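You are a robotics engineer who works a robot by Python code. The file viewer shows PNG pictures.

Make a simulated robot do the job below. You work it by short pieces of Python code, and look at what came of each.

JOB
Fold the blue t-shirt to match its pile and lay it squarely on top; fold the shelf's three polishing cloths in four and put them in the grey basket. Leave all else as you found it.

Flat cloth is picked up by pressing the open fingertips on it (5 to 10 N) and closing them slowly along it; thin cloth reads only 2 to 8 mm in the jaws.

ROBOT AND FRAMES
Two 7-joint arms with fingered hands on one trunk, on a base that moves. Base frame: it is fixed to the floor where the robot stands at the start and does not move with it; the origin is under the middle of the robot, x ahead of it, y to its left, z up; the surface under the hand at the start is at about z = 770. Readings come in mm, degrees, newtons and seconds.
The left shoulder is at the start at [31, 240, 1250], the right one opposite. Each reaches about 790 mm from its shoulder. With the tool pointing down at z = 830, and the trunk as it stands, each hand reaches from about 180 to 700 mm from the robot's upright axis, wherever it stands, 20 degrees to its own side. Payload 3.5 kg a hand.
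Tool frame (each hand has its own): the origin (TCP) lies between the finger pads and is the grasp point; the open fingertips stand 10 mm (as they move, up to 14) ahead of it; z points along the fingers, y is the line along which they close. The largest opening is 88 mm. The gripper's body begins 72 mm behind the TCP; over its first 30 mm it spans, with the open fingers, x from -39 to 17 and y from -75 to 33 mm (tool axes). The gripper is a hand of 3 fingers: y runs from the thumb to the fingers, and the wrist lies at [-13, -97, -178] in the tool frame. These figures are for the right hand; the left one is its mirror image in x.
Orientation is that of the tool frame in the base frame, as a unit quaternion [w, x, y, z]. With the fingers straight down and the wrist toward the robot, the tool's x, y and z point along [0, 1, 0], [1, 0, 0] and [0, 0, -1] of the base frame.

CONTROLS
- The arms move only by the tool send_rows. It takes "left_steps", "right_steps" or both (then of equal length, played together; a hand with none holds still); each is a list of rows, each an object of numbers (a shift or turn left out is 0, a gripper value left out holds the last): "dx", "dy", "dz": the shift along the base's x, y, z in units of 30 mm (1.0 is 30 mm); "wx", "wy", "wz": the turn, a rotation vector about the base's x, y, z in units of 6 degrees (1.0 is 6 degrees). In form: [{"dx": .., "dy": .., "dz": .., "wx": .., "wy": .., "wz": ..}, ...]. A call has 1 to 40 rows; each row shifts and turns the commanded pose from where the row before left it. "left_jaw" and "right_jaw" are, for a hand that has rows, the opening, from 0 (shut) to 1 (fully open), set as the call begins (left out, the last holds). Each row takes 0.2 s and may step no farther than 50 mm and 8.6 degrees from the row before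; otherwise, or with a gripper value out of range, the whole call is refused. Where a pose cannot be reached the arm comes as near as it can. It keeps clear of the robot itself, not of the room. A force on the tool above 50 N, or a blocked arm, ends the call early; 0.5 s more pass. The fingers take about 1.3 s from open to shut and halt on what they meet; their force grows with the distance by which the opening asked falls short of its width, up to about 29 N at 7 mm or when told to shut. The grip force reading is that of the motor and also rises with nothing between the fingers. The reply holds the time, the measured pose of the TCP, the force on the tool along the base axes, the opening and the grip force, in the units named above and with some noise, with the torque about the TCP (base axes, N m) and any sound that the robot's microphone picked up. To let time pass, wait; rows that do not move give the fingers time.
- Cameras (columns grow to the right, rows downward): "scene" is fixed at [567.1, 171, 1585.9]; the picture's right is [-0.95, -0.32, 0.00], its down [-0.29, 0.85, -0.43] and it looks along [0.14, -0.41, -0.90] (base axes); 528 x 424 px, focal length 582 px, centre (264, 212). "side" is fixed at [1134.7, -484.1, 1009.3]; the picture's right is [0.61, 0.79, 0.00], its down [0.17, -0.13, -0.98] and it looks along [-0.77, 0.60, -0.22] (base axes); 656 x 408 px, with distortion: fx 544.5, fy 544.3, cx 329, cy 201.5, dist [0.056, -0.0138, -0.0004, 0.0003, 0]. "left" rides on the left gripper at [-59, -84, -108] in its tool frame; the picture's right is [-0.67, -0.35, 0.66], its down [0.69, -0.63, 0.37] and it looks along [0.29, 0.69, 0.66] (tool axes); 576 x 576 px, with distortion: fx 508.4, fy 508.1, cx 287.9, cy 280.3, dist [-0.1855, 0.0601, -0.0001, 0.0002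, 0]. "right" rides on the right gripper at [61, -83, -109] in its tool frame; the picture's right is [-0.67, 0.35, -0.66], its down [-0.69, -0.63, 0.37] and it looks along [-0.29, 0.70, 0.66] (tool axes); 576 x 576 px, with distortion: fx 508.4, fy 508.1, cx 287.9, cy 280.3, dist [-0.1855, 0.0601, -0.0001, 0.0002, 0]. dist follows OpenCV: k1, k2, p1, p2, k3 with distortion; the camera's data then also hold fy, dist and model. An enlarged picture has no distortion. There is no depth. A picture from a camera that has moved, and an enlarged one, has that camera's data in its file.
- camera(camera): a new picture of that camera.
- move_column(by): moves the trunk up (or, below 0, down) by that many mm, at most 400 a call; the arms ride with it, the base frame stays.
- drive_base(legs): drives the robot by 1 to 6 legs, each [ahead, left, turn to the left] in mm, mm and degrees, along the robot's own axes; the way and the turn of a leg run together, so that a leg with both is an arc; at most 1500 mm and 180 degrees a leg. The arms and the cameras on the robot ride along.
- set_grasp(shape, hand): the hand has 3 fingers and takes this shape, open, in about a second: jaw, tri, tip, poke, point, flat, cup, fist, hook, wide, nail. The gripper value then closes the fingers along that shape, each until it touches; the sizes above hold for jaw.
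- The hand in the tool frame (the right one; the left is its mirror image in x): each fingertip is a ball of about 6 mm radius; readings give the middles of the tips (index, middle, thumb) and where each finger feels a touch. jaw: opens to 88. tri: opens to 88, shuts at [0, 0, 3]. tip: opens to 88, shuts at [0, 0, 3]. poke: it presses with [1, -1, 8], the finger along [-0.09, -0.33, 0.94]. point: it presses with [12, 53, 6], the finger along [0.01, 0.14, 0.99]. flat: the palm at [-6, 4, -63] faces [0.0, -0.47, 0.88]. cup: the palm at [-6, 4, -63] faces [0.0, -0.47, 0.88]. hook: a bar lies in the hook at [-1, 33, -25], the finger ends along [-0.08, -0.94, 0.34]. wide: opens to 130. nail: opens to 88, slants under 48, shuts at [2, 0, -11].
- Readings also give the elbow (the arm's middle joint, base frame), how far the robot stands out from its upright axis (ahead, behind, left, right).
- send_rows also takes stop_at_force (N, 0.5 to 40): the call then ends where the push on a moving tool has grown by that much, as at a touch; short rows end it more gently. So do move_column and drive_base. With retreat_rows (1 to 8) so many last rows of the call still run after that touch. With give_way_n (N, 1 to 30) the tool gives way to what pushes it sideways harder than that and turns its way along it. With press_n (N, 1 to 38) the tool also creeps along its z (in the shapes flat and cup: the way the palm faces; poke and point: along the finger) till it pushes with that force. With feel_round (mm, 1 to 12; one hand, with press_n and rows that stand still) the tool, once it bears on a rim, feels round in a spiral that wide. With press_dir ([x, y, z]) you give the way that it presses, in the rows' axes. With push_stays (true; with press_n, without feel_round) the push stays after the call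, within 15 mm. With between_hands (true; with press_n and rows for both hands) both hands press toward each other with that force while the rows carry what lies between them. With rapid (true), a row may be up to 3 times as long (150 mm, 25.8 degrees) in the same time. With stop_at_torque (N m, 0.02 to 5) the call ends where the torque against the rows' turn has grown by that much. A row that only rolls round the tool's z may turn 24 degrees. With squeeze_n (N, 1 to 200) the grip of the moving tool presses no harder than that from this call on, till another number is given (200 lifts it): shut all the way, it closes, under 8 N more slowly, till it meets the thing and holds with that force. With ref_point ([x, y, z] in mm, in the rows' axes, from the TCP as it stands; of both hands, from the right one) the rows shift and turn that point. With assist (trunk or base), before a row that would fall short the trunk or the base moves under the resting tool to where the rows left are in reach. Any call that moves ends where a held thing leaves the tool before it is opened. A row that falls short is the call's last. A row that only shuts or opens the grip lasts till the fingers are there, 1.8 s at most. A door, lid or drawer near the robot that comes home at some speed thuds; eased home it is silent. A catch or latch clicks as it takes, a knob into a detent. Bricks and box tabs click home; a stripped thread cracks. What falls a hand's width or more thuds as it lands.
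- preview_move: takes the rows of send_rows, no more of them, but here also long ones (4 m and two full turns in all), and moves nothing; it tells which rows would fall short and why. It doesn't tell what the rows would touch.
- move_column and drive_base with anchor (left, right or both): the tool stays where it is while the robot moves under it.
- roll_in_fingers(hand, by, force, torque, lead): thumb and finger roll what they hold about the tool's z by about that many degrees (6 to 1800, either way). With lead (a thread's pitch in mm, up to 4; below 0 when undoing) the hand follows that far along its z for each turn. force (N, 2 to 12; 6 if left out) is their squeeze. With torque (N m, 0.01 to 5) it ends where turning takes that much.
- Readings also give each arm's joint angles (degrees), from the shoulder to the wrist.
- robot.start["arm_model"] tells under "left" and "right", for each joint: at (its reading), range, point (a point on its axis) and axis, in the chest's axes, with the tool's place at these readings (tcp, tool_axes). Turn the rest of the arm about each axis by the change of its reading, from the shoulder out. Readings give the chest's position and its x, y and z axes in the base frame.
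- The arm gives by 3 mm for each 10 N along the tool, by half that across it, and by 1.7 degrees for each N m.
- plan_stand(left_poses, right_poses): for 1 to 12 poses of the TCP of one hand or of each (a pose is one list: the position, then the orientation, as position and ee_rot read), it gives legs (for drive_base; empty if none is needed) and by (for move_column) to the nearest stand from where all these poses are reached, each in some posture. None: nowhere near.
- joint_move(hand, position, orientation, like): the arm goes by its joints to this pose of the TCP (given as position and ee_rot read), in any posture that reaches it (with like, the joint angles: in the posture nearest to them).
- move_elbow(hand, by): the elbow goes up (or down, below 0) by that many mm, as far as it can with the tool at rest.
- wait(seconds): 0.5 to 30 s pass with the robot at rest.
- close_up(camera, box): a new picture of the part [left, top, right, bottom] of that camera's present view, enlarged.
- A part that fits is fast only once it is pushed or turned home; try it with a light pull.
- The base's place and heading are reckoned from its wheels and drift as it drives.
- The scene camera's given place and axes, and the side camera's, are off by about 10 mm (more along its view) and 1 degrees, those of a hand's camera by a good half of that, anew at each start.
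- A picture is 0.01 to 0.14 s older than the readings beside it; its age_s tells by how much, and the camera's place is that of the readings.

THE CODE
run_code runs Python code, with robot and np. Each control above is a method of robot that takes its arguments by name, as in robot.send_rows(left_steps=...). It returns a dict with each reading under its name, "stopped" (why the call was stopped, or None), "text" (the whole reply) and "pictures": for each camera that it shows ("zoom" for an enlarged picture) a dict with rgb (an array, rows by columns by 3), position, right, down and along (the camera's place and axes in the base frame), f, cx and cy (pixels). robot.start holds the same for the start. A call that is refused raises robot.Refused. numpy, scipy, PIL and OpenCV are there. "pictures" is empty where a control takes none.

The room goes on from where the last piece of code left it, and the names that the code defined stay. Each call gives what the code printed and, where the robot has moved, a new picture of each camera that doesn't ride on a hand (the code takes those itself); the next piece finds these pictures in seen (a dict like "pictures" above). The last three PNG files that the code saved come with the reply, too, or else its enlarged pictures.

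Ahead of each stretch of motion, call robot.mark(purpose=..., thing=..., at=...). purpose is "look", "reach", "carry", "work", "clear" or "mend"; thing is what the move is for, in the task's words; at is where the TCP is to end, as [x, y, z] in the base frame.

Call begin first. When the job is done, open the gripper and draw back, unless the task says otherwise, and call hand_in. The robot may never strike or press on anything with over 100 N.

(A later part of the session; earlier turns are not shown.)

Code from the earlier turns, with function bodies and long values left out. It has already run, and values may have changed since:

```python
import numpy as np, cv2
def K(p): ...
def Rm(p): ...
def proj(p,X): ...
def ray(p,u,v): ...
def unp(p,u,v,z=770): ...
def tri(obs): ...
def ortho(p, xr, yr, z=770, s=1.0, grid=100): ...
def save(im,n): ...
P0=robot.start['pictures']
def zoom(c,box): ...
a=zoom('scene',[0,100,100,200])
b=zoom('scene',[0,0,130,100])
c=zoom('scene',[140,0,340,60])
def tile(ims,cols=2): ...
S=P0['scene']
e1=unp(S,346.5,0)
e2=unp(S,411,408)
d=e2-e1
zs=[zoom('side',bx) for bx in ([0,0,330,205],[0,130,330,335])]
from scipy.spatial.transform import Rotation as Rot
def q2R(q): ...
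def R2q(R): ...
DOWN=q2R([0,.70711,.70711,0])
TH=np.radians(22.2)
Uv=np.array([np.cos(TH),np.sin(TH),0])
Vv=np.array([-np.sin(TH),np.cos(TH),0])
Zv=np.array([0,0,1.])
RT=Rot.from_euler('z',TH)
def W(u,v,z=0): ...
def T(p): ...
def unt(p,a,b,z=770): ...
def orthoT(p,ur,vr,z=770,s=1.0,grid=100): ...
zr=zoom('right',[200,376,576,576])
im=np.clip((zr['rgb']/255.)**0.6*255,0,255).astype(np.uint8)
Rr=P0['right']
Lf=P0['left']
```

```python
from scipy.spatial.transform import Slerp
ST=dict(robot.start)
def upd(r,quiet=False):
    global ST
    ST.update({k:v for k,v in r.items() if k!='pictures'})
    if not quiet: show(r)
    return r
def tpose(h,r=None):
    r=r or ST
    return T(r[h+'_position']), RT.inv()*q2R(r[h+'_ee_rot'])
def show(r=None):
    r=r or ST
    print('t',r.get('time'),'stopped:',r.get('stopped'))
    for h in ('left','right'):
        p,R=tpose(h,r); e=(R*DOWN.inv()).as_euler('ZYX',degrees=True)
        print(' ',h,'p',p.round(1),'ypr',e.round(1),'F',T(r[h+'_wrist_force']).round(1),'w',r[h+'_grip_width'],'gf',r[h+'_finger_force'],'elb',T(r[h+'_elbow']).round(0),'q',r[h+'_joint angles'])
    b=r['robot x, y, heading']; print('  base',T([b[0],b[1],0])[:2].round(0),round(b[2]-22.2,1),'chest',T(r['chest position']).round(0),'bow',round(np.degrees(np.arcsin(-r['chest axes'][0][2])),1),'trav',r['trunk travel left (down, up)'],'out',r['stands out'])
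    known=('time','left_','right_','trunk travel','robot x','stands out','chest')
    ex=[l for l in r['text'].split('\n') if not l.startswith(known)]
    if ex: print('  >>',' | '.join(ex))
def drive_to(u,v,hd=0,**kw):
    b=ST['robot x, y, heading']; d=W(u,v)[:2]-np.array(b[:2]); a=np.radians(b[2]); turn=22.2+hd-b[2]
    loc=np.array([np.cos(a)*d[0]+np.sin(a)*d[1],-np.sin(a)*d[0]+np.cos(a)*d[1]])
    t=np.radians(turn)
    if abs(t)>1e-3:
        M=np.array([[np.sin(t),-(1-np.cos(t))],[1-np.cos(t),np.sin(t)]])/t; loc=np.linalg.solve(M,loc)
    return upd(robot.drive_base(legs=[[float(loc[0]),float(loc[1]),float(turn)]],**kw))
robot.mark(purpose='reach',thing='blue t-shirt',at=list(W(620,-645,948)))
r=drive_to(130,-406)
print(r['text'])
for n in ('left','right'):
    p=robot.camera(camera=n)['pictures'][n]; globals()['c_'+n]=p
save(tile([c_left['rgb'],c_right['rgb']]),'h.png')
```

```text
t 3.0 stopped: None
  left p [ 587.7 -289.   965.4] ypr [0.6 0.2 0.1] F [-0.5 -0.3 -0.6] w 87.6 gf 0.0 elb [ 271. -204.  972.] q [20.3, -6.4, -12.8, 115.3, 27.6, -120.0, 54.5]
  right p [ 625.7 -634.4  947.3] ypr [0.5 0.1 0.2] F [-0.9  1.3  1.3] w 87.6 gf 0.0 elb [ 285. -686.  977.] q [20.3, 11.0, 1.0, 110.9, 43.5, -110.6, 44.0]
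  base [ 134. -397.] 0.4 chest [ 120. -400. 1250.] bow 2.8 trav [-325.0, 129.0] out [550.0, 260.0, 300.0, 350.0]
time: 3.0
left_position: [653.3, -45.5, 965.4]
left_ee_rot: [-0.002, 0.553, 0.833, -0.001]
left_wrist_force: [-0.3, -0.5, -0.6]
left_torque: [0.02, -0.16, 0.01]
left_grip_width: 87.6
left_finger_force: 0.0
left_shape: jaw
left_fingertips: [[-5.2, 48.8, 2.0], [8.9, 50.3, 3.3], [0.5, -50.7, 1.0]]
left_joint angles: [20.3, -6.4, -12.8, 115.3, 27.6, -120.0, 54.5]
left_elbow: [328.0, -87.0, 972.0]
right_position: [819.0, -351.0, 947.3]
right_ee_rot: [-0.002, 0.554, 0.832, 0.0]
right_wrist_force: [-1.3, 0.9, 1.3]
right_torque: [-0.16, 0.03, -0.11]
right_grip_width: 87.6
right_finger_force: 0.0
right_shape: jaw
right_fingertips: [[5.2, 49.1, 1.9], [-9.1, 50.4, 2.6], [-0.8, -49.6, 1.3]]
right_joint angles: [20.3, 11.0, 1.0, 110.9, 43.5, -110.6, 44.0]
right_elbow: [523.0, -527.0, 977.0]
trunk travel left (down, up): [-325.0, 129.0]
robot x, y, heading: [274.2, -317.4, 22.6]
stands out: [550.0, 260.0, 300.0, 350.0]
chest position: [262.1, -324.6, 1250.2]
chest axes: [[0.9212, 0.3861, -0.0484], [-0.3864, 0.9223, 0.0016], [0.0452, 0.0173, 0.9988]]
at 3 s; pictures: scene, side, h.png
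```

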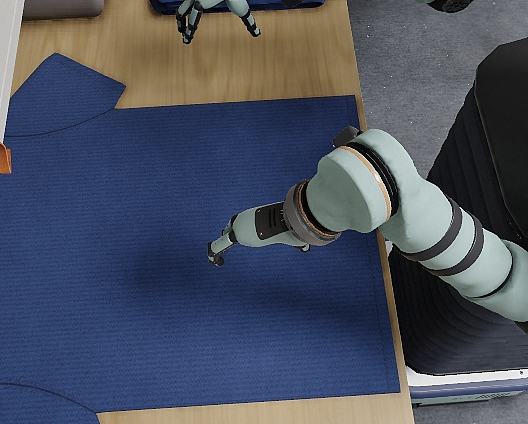

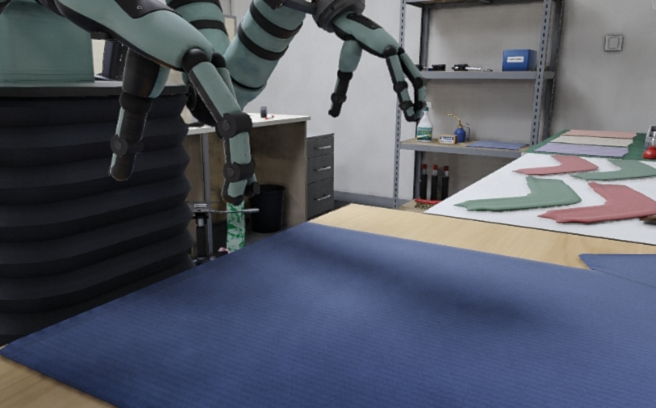

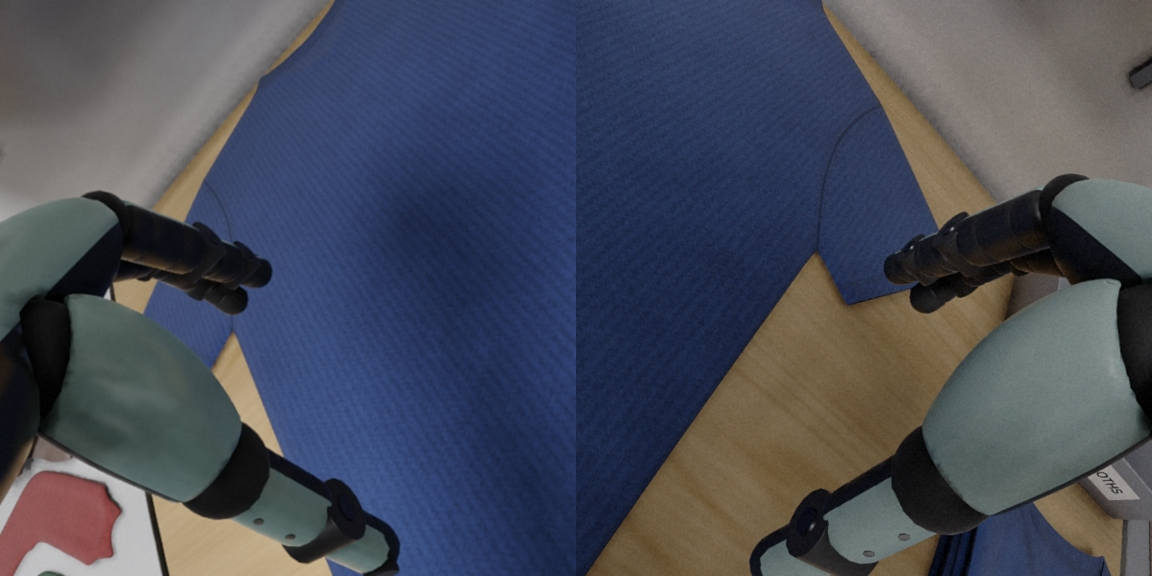

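```python
def ori(yaw=0,pitch=0,roll=0): return Rot.from_euler('ZYX',[yaw,pitch,roll],degrees=True)*DOWN   # table frame
def rows_from(poses,p0,R0):
    rows=[];pp,RR=np.array(p0,float),R0
    for p,R in poses:
        d=RT.apply(np.array(p,float)-pp)/30; w=RT.apply((R*RR.inv()).as_rotvec(degrees=True))/6
        rows.append(dict(dx=float(d[0]),dy=float(d[1]),dz=float(d[2]),wx=float(w[0]),wy=float(w[1]),wz=float(w[2]))); pp,RR=np.array(p,float),R
    return rows
def dense(p0,R0,wps,blend=40):
    P=[np.array(p0,float)]+[np.array(w[0],float) for w in wps]; Rs=[R0]
    for w in wps: Rs.append(w[1] if len(w)>1 and w[1] is not None else Rs[-1])
    pts=[];qs=[]
    for i in range(len(P)-1):
        L=max(np.linalg.norm(P[i+1]-P[i]),np.degrees((Rs[i+1]*Rs[i].inv()).magnitude())*5.5,1)
        n=int(np.ceil(L)); s=np.arange(n)/n
        pts.append(P[i]+s[:,None]*(P[i+1]-P[i])); qs.append(Slerp([0,1],Rot.concatenate([Rs[i],Rs[i+1]]))(s).as_quat())
    pts=np.vstack(pts+[P[-1][None]]); qs=np.vstack(qs+[Rs[-1].as_quat()[None]])
    for i in range(1,len(qs)):
        if qs[i]@qs[i-1]<0: qs[i]*=-1
    if blend and len(wps)>1:
        A=np.hstack([pts,qs]);B=A.copy();N=len(A)
        for i in range(N):
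            k=min(blend,i,N-1-i); B[i]=A[i-k:i+k+1].mean(0)
        pts,qs=B[:,:3],B[:,3:]
    return pts,qs
def ease(n,ramp=2):
    w=np.array([min(1,(i+1)/(ramp+1),(n-i)/(ramp+1)) for i in range(n)]); return np.cumsum(w)/w.sum()
def sample(pts,qs,s):
    t=np.asarray(s)*(len(pts)-1); i=np.arange(len(pts))
    P=np.stack([np.interp(t,i,pts[:,k]) for k in range(3)],1); Q=np.stack([np.interp(t,i,qs[:,k]) for k in range(4)],1)
    return [(P[k],Rot.from_quat(Q[k])) for k in range(len(t))]
def plan(left=None,right=None,step=40,blend=40,ramp=2,n=None,start=None):
    D={};st={}
    for h,w in (('left',left),('right',right)):
        if w is not None:
            st[h]=(start or {}).get(h) or tpose(h); D[h]=dense(*st[h],w,blend)
    L=max(len(d[0]) for d in D.values())
    if n is None:
        n=1
        while np.max(np.diff(np.r_[0,ease(n,ramp)]))*L>step: n+=1
    s=ease(n,ramp)
    return {h+'_steps':rows_from(sample(*D[h],s),*st[h]) for h in D}
def prev(pl):
    n=len(next(iter(pl.values())))
    if n>40:
        k=int(np.ceil(n/40)); o={}
        for h,rows in pl.items():
            o[h]=[]
            for i in range(0,n,k):
                g=rows[i:i+k]; R=Rot.identity()
                for r in g: R=Rot.from_rotvec([r['wx']*6,r['wy']*6,r['wz']*6],degrees=True)*R
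                w=R.as_rotvec(degrees=True)/6
                o[h].append(dict(dx=sum(r['dx'] for r in g),dy=sum(r['dy'] for r in g),dz=sum(r['dz'] for r in g),wx=float(w[0]),wy=float(w[1]),wz=float(w[2])))
        pl=o
    r=robot.preview_move(**pl); print(n,'rows:',r['text']); return r
def run(pl,quiet=False,**kw):
    n=len(next(iter(pl.values())))
    for i in range(0,n,40):
        r=robot.send_rows(**{k:v[i:i+40] for k,v in pl.items()},**kw); upd(r,True)
        if r['stopped']: break
    if not quiet: show(r)
    return r
def cam(n):
    return robot.camera(camera=n)['pictures'][n]
def mark(purpose,thing,p): robot.mark(purpose=purpose,thing=thing,at=[float(x) for x in RT.apply(np.array(p,float))])
# camera model on the hand
CAMT={}
for h in ('left','right'):
    p=P0[h]; R=q2R(robot.start[h+'_ee_rot'])
    CAMT[h]={k:R.inv().apply(np.array(p[k])-(np.array(robot.start[h+'_position']) if k=='position' else 0)) for k in ('position','right','down','along')}
def vcam(h,p,R):
    q=dict(P0[h]); Rb=RT*R
    for k in ('right','down','along'): q[k]=Rb.apply(CAMT[h][k])
    q['position']=RT.apply(np.array(p,float))+Rb.apply(CAMT[h]['position']); return q
def projT(p,X): return proj(p,RT.apply(np.array(X,float)))
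def drawpoly(im,p,pts,col=(255,0,0)):
    pts=np.array(pts,float); d=np.vstack([np.linspace(pts[i],pts[(i+1)%len(pts)],20) for i in range(len(pts))])
    uv=projT(p,d)
    for a,b in zip(uv[:-1],uv[1:]):
        if a[0]>-5e3 and b[0]>-5e3: cv2.line(im,tuple(int(round(x)) for x in a),tuple(int(round(x)) for x in b),col,1)
def rect(u0,u1,v0,v1,z): return [[u0,v0,z],[u1,v0,z],[u1,v1,z],[u0,v1,z]]
pr,Rr_=[470,-900,1130],ori(-38,8,0)
pl_,Rl_=[520,-250,1330],ori(8,-25,0)
a=P0['right']['rgb'].copy(); c=vcam('right',pr,Rr_); drawpoly(a,c,rect(435,760,-1130,-860,790)); drawpoly(a,c,rect(850,1120,-1200,-860,850),(0,255,0))
b=P0['left']['rgb'].copy(); c=vcam('left',pl_,Rl_); drawpoly(b,c,rect(825,1130,-700,0,1107)); drawpoly(b,c,rect(775,1130,-700,0,1209),(0,255,0))
save(tile([b,a]),'h.png')
pl=plan(left=[(pl_,Rl_)],right=[(pr,Rr_)]); prev(pl)
zs=[zoom('right',[456,426,576,576]),zoom('right',[330,430,576,576])]
save(tile([z['rgb'] for z in zs]),'z.png')
```

```text
12 rows: every row is in reach
left fingertips at the last pose, as now bent (base frame): [[616.0, -15.0, 1351.0], [610.0, -3.0, 1351.0], [535.0, -56.0, 1310.0]]
right fingertips at the last pose, as now bent (base frame): [[821.0, -664.0, 1124.0], [818.0, -677.0, 1123.0], [725.0, -642.0, 1138.0]]
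at 3 s; pictures: scene, side, h.png, z.png
```

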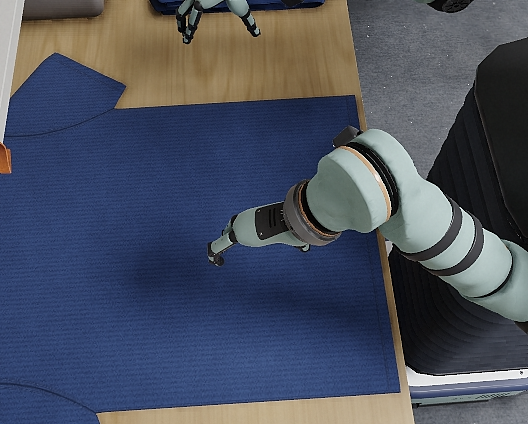

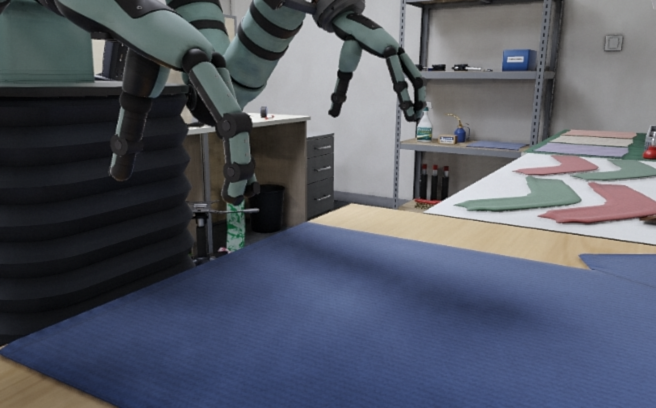

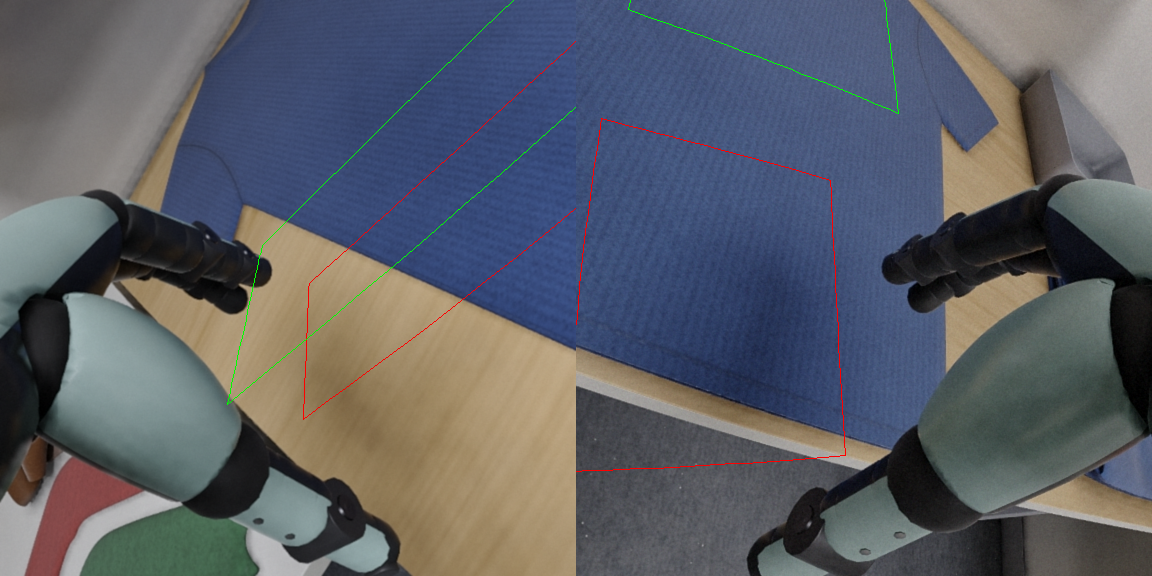

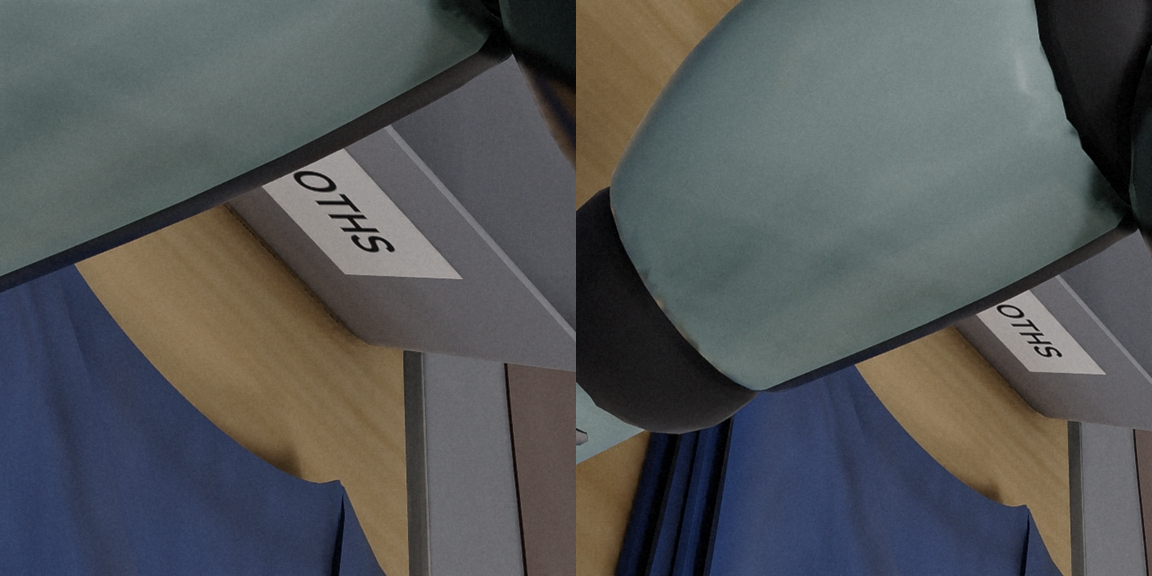

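```python
pr,Rr_=[470,-900,1130],ori(-33,8,0)
pl_,Rl_=[520,-270,1310],ori(-5,-25,0)
pl=plan(left=[(pl_,Rl_)],right=[(pr,Rr_)]); prev(pl)
mark('look','pile of t-shirts and shelf',pr)
run(pl)
c1L,c1R=cam('left'),cam('right')
save(tile([c1L['rgb'],c1R['rgb']]),'h.png')
```

```text
11 rows: every row is in reach
left fingertips at the last pose, as now bent (base frame): [[626.0, -44.0, 1331.0], [623.0, -31.0, 1330.0], [538.0, -66.0, 1290.0]]
right fingertips at the last pose, as now bent (base frame): [[821.0, -660.0, 1124.0], [820.0, -673.0, 1122.0], [724.0, -646.0, 1138.0]]
t 7.5 stopped: None
  left p [ 517.4 -268.6 1311.6] ypr [ -5.3 -25.   -0. ] F [ 1.6 -1.9 -0.9] w 87.6 gf 0.1 elb [ 394.   31. 1346.] q [91.3, 64.6, -38.1, 140.0, 111.1, -129.7, 127.8]
  right p [ 467.9 -899.2 1132.5] ypr [-33.1   8.    0.1] F [-0.4 -0.3 -0.1] w 87.6 gf 0.1 elb [ 175. -925. 1154.] q [-1.7, 68.5, 36.0, 120.2, 112.4, -137.0, 94.2]
  base [ 134. -397.] 0.4 chest [ 119. -399. 1250.] bow 2.7 trav [-325.0, 129.0] out [440.0, 260.0, 500.0, 600.0]
  >> left joints allow a turn about the tool's z of: [120.0, -30.0] | right joints allow a turn about the tool's z of: [100.0, -90.0]
at 7 s; pictures: scene, side, h.png
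```

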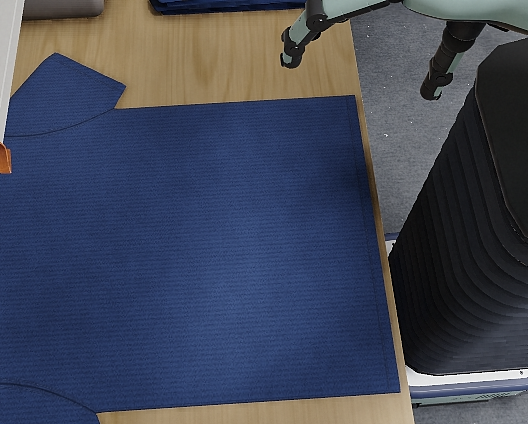

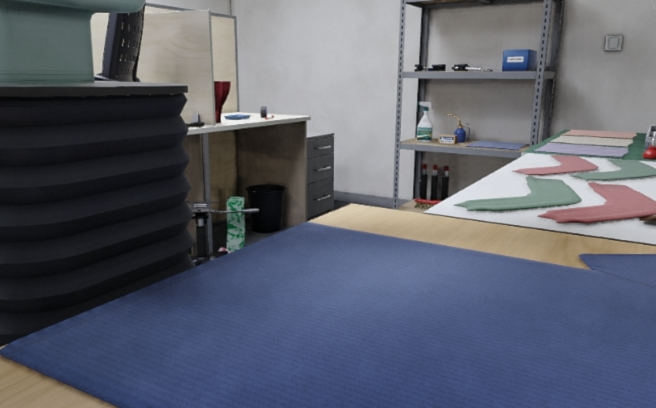

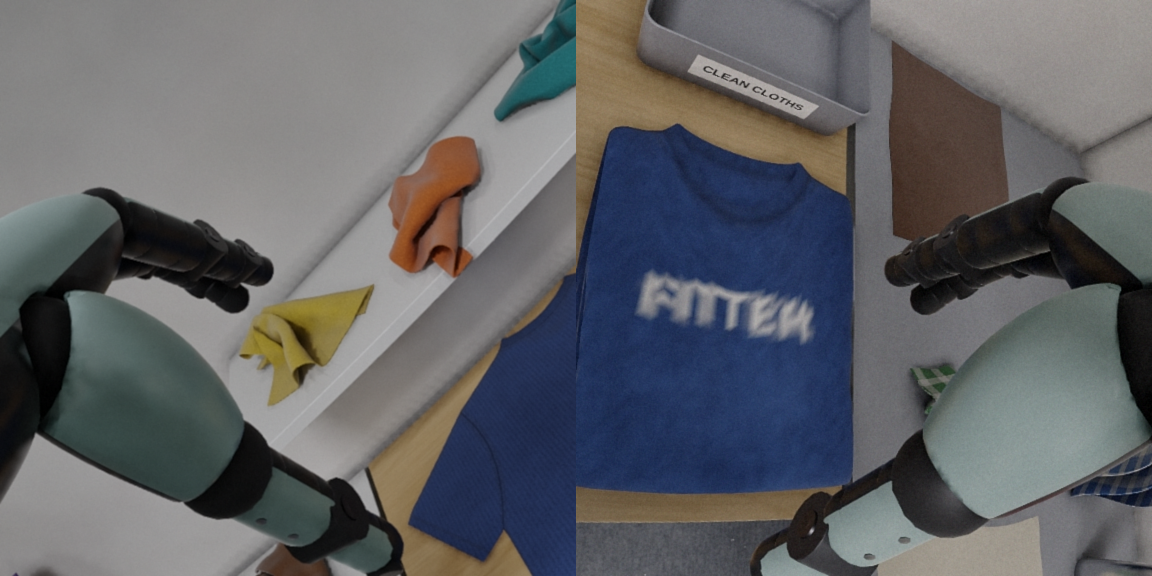

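```python
zs=[zoom('left',bx) for bx in ([220,260,390,430],[360,120,520,280],[446,0,576,130])]
zcl=zs
save(tile([z['rgb'] for z in zs],3),'z1.png')
zs=[zoom('right',bx) for bx in ([0,100,200,300],[0,340,200,540],[150,100,350,300])]
save(tile([z['rgb'] for z in zs],3),'z2.png')
save(np.hstack([orthoT(c1R,(350,1150),(-1350,-750),z=zz,s=.8,grid=50) for zz in (770,800)]),'o.png')
# shelf front top edge: intersect with plane from scene camera
o=T(S['position']); 
for uv in [(22,0),(5,140)]:
    print('scene edge',[unt(S,*uv,z=z).round(0) for z in (1000,1100,1200)])
for uv in [(576,125),(410,290),(275,435),(576,155),(280,447),(540,25),(240,330)]:
    print(uv,[unt(c1L,*uv,z=z).round(0) for z in (1000,1050,1100,1150,1200)])
```

```text
scene edge [array([ 881., -667., 1000.]), array([ 831., -562., 1100.]), array([ 781., -458., 1200.])]
scene edge [array([ 874., -445., 1000.]), array([ 826., -378., 1100.]), array([ 777., -312., 1200.])]
(576, 125) [array([1046., -609., 1000.]), array([ 958., -570., 1050.]), array([ 871., -530., 1100.]), array([ 783., -491., 1150.]), array([ 696., -452., 1200.])]
(410, 290) [array([1067., -274., 1000.]), array([ 977., -280., 1050.]), array([ 887., -285., 1100.]), array([ 796., -291., 1150.]), array([ 706., -296., 1200.])]
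(275, 435) [array([1045.,   35., 1000.]), array([ 957.,  -12., 1050.]), array([ 870.,  -59., 1100.]), array([ 783., -105., 1150.]), array([ 695., -152., 1200.])]
(576, 155) [array([ 992., -560., 1000.]), array([ 912., -527., 1050.]), array([ 831., -495., 1100.]), array([ 751., -462., 1150.]), array([ 671., -429., 1200.])]
(280, 447) [array([1008.,   28., 1000.]), array([ 926.,  -18., 1050.]), array([ 843.,  -64., 1100.]), array([ 761., -110., 1150.]), array([ 678., -156., 1200.])]
(540, 25) [array([1442., -862., 1000.]), array([1302., -789., 1050.]), array([1161., -716., 1100.]), array([1021., -642., 1150.]), array([ 880., -569., 1200.])]
(240, 330) [array([1541.,  110., 1000.]), array([1388.,   53., 1050.]), array([1234.,   -4., 1100.]), array([1080.,  -61., 1150.]), array([ 926., -117., 1200.])]
at 7 s; pictures: z1.png, z2.png, o.png
```

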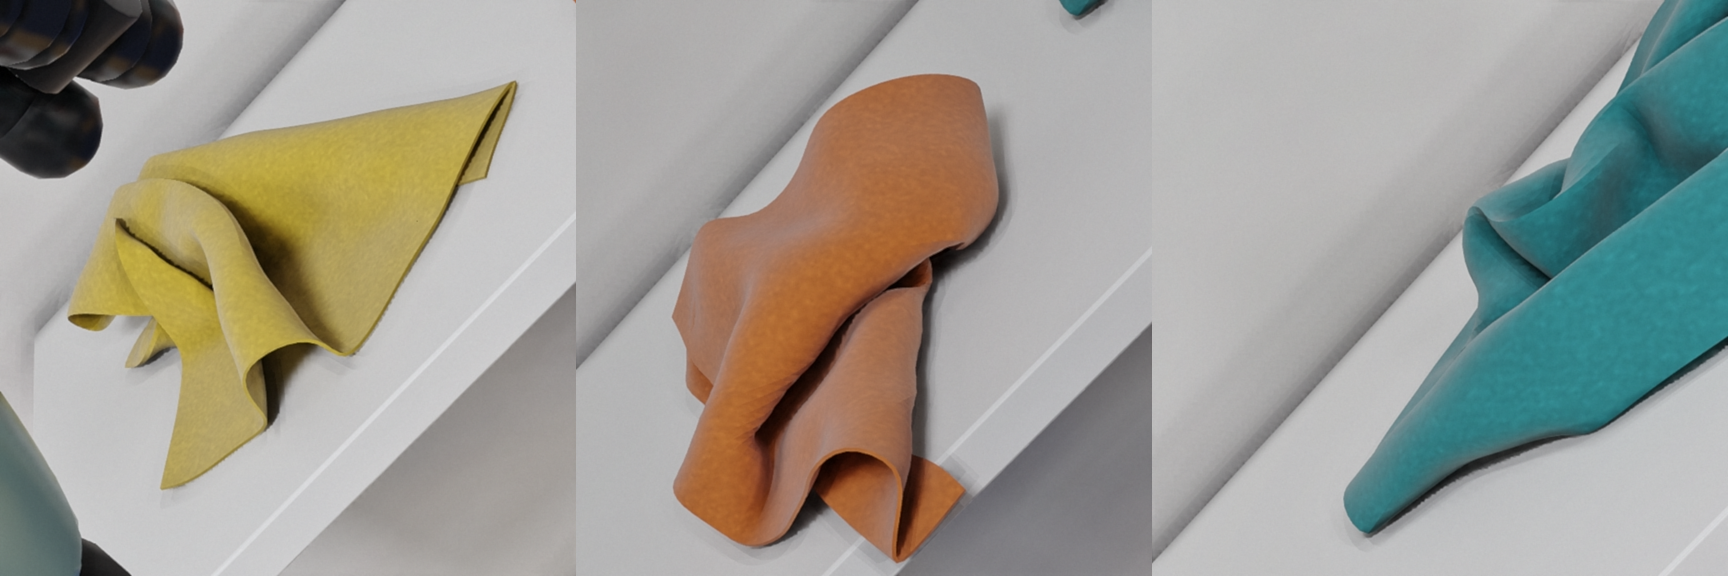

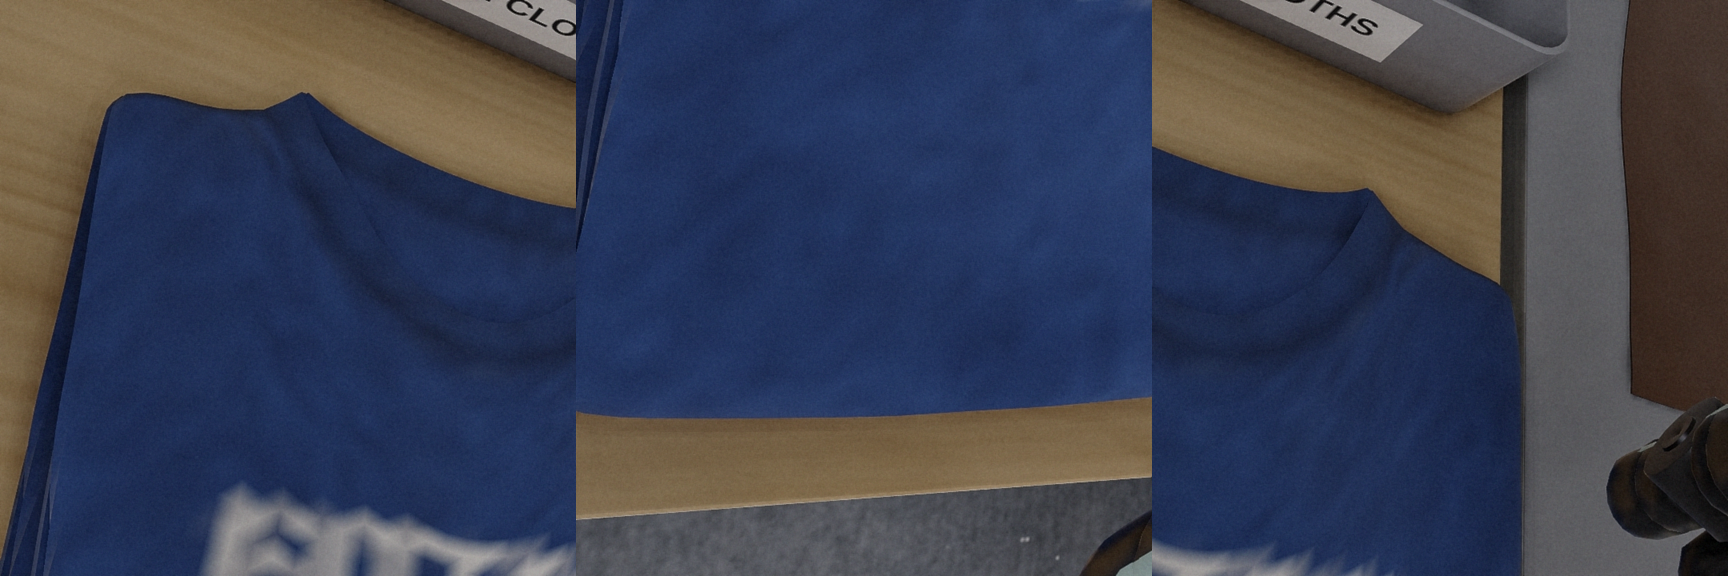

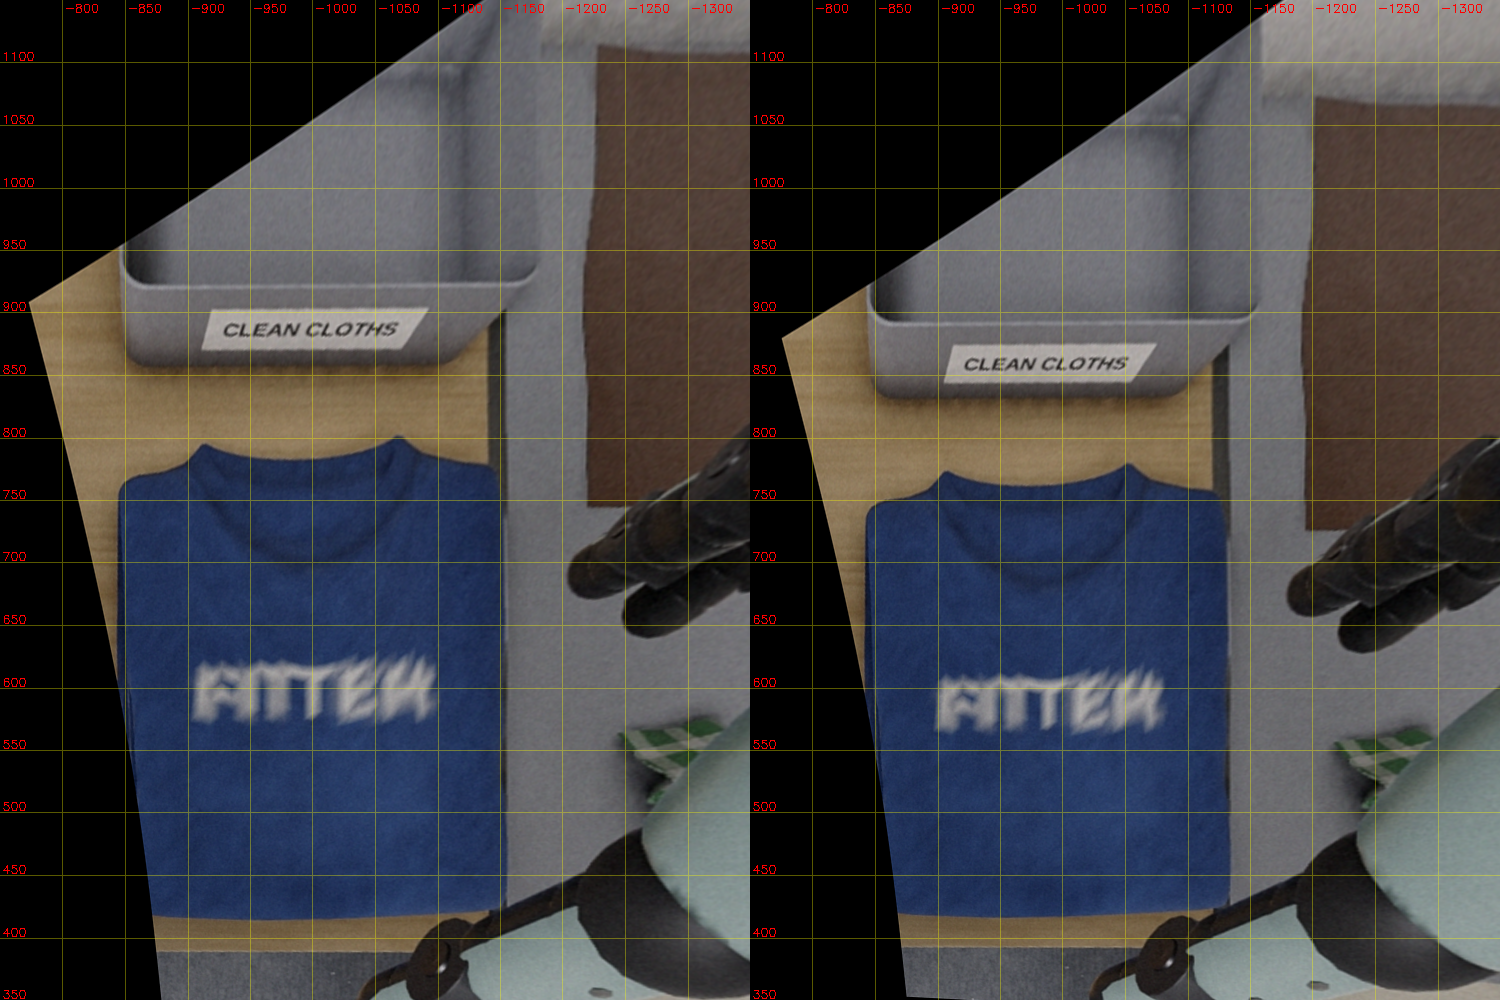

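```python
zs=[zoom('side',bx) for bx in ([0,310,110,378],[270,195,380,263],[546,230,656,298],[40,345,150,408])]
save(tile([z['rgb'] for z in zs],2),'z1.png')
zs=[zoom('left',bx) for bx in ([400,470,500,570],[476,260,576,360])]+[zoom('scene',[140,0,240,40]),zoom('scene',[250,0,350,40])]
save(tile([z['rgb'] for z in zs],2),'z2.png')
sd=cam('side'); sc=cam('scene')
save(np.hstack([orthoT(c_left,(650,1200),(-550,50),s=.8,grid=50),orthoT(c_right,(650,1200),(-850,-350),s=.8,grid=50),orthoT(c1L,(650,1200),(-550,50),s=.8,grid=50)]),'o.png')
for uv in [(477,66),(528,240),(475,100)]: print([unt(sc,*uv,z=z).round(0) for z in (900,950,1000)])
for uv in [(187,87),(188,170),(190,262)]: print([ (T(sd['position'])+T(ray(sd,*uv))*(v-T(sd['position'])[1])/T(ray(sd,*uv))[1]).round(0) for v in (-280,-250)])
```

```text
[array([ 243., -601.,  900.]), array([ 268., -561.,  950.]), array([ 294., -522., 1000.])]
[array([ 238., -322.,  900.]), array([ 263., -302.,  950.]), array([ 289., -283., 1000.])]
[array([ 259., -541.,  900.]), array([ 283., -505.,  950.]), array([ 307., -470., 1000.])]
[array([ 288., -280.,  999.]), array([ 259., -250.,  998.])]
[array([ 280., -280.,  877.]), array([ 251., -250.,  870.])]
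[array([ 274., -280.,  731.]), array([ 244., -250.,  717.])]
at 7 s; pictures: z1.png, z2.png
```

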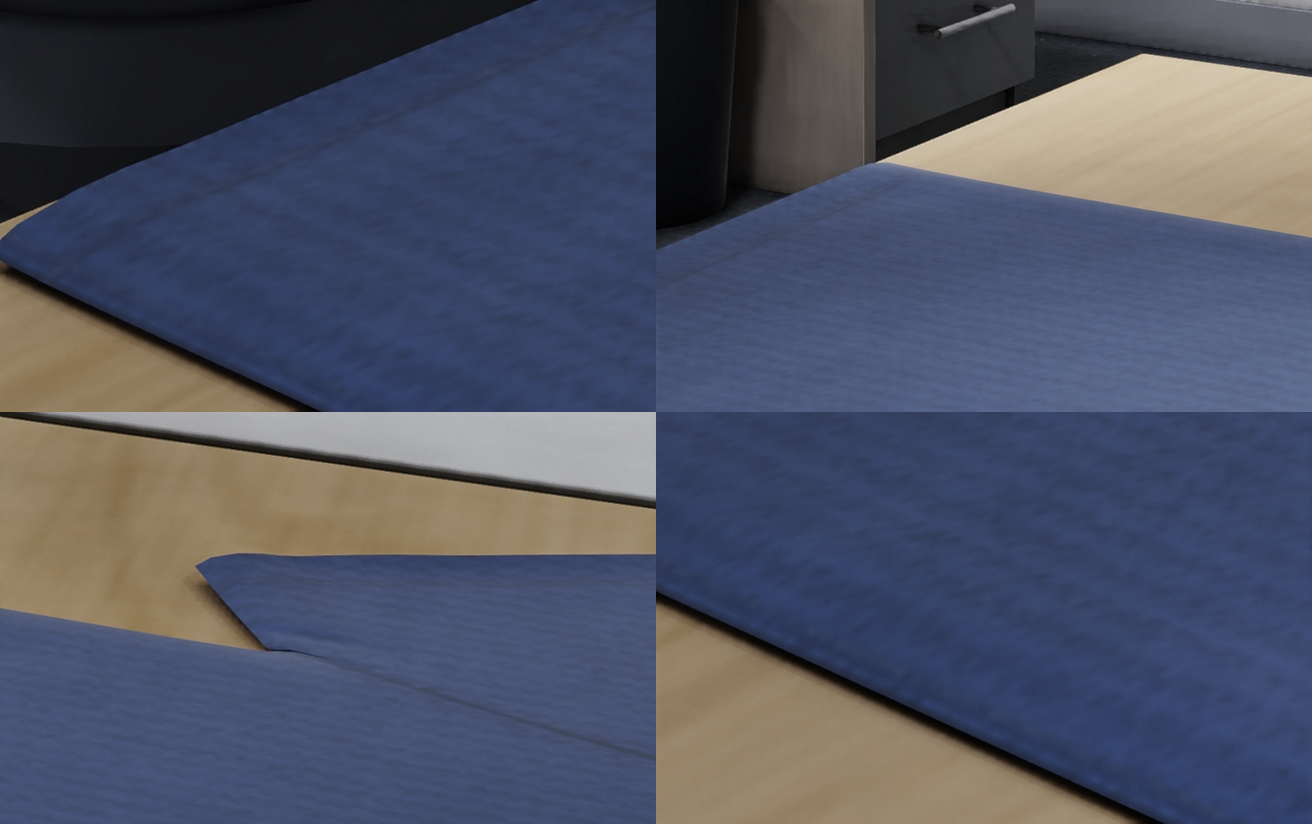

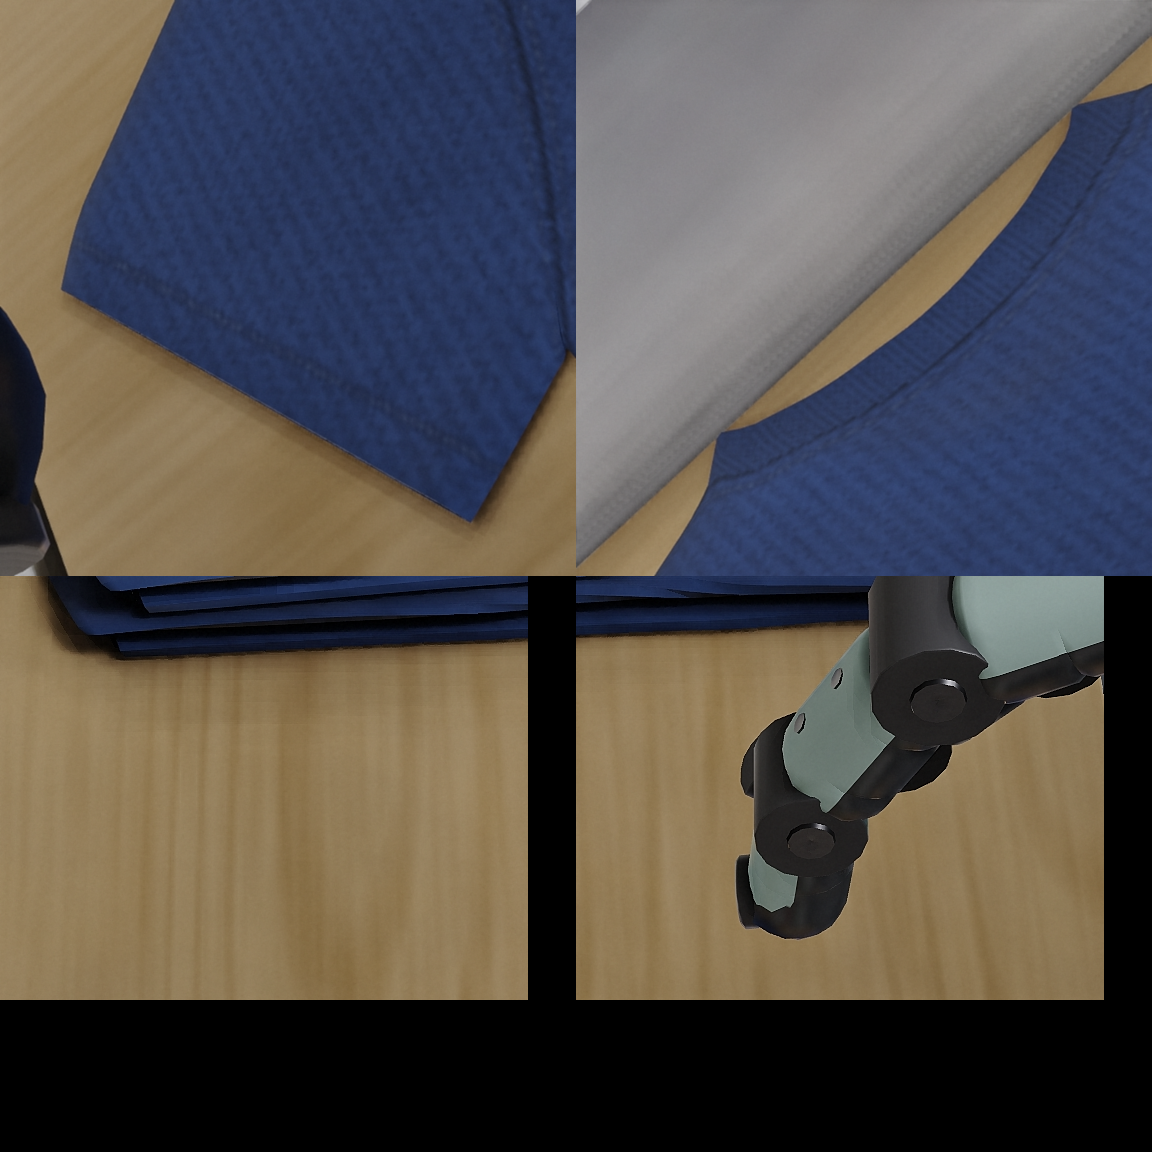

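View /workdir/runs/start0/o.png

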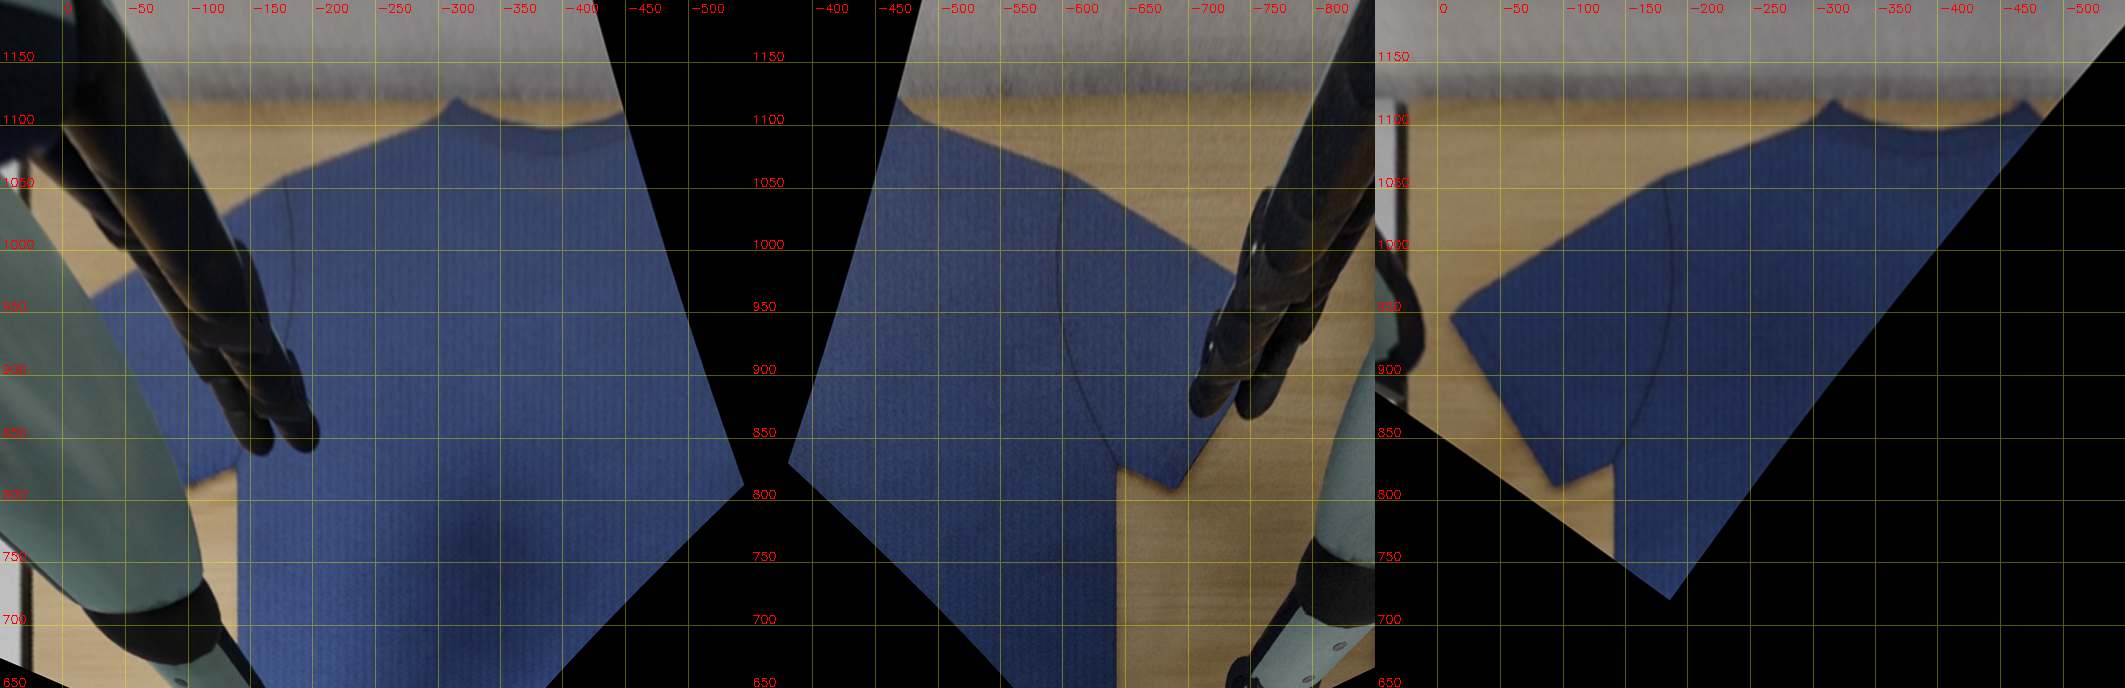

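```python
import time
from scipy.optimize import least_squares
AM=robot.start['arm_model']
def rod(a,t):
    Kx=np.array([[0,-a[2],a[1]],[a[2],0,-a[0]],[-a[1],a[0],0]]); return np.eye(3)+np.sin(t)*Kx+(1-np.cos(t))*Kx@Kx
AMn={h:dict(at=np.array(AM[h]['at']),pt=np.array(AM[h]['point']),ax=np.array(AM[h]['axis'])/np.linalg.norm(AM[h]['axis'],axis=1)[:,None],tcp=np.array(AM[h]['tcp']),ta=np.array(AM[h]['tool_axes']).T,rg=np.array(AM[h]['range'])) for h in AM}
def fk(h,q):
    m=AMn[h]; R=np.eye(3); t=np.zeros(3); pts=[];axs=[]
    for i in range(7):
        pts.append(R@m['pt'][i]+t); axs.append(R@m['ax'][i])
        Ri=rod(m['ax'][i],np.radians(q[i]-m['at'][i])); t=R@(m['pt'][i]-Ri@m['pt'][i])+t; R=R@Ri
    return R@m['tcp']+t,R@m['ta'],np.array(pts),np.array(axs)
def chest(r=None):
    r=r or ST; return T(r['chest position']), RT.inv().as_matrix()@np.array(r['chest axes']).T
for h in AM:
    p,R,pts,_=fk(h,ST[h+'_joint angles']); c,C=chest(); print(h,(c+C@p).round(1),tpose(h)[0].round(1),(c+C@pts[3]).round(0),np.degrees((Rot.from_matrix(C@R)*tpose(h)[1].inv()).magnitude()))
# pile height by triangulation
for a,b in [((527,556),(223,163))]:
    X,e=tri([(c_right,*a),(c1R,*b)]); print('pile neck tip',T(X).round(0),e)
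print('basket rim corner/bottom',tri([(c_right,530,492),(c1R,256,135)]))
ptsS={'hemL':(400,391.5),'hemR':(354.5,95.5),'pitL':(97,412.5),'pitR':(116,108.5),'slR1':(126,86),'slR2':(56,52.5)}
print('pitL',T(tri([(Lf,243,204),(c_left,233,331),(c1L,503,532)])[0]).round(1),[unt(*a,z=774).round(0) for a in [(Lf,243,204),(c_left,233,331),(c1L,503,532)]])
print('pitR',T(tri([(Rr,366,124),(c_right,242,251)])[0]).round(1),[unt(*a,z=774).round(0) for a in [(Rr,366,124),(c_right,242,251)]])
print('slR1',[unt(*a,z=774).round(0) for a in [(Rr,389,151),(c_right,272,304)]])
print('neckL',[unt(*a,z=774).round(0) for a in [(Lf,205,69),(c_left,260,80),(c1L,501,340)]])
print('slL2',unt(c1L,410.5,520.5,774).round(0),'slL1',unt(c1L,482,560.5,774).round(0))
print('table edge',unt(c1R,0,520).round(0),unt(c1R,200,522).round(0),unt(c1R,271,130).round(0))
```

```text
left [ 515.1 -267.8 1313.2] [ 517.4 -268.6 1311.6] [ 393.   31. 1346.] 0.08951602940753889
right [ 465.9 -898.4 1134.4] [ 467.9 -899.2 1132.5] [ 174. -925. 1153.] 0.08300460259582254
pile neck tip [  776. -1050.   804.] [0.6861177805604243, 0.6861177805604198]
basket rim corner/bottom (array([1247.13185628, -705.72807685,  758.67992321]), [10.62086206749781, 10.620862067497685])
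pitL [ 820.2 -141.4  776.5] [array([ 824., -143.,  774.]), array([ 821., -141.,  774.]), array([ 823., -138.,  774.])]
pitR [ 817.1 -643.3  779.9] [array([ 827., -650.,  774.]), array([ 824., -644.,  774.])]
slR1 [array([ 810., -694.,  774.]), array([ 806., -689.,  774.])]
neckL [array([1111., -317.,  774.]), array([1110., -314.,  774.]), array([1114., -314.,  774.])]
slL2 [944. -18. 774.] slL1 [810. -94. 774.]
table edge [ 391. -875.  770.] [  386. -1062.   770.] [  884. -1141.   770.]
at 7 s; pictures: none, as the robot has not moved
```

```python
def tips(h,r=None):
    r=r or ST; p,R=tpose(h,r); return p+R.apply(np.array(r[h+'_fingertips']))
print(tips('right').round(1)); print(projT(sc,tips('right')))
z1=zoom('scene',[260,20,340,84]); z2=zoom('scene',[390,50,470,114]); 
z3=zoom('scene',[360,360,440,424]); z4=zoom('scene',[315,63,395,127]); z5=zoom('scene',[60,360,140,424]); z6=zoom('scene',[50,45,130,115])
ZZ=[z1,z2,z3,z4,z5,z6]
def gridim(im,g=50):
    im=im.copy(); ov=im.copy()
    for x in range(0,im.shape[1],g): cv2.line(ov,(x,0),(x,im.shape[0]),(255,255,0),1)
    for y in range(0,im.shape[0],g): cv2.line(ov,(0,y),(im.shape[1],y),(255,255,0),1)
    return cv2.addWeighted(ov,.25,im,.75,0)
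save(tile([z['rgb'] for z in ZZ],3),'z1.png')
print({k:v for k,v in z1.items() if k!='rgb'})
```

```text
[[ 511.3 -921.2 1123.8]
 [ 504.5 -933.8 1122.9]
 [ 426.2 -872.9 1138.1]]
[[ 285.43412545 -221.0326678 ]
 [ 289.71666729 -225.88709828]
 [ 353.72978588 -213.61159499]]
{'position': array([ 567.1,  171. , 1585.9]), 'right': array([-0.9459, -0.3246,  0.    ]), 'down': array([-0.2933,  0.8548, -0.4282]), 'along': array([ 0.139 , -0.405 , -0.9037]), 'f': 3844.3, 'cx': 26.4, 'cy': 1268.0, 'age_s': 0.099}
at 7 s; pictures: z1.png
```

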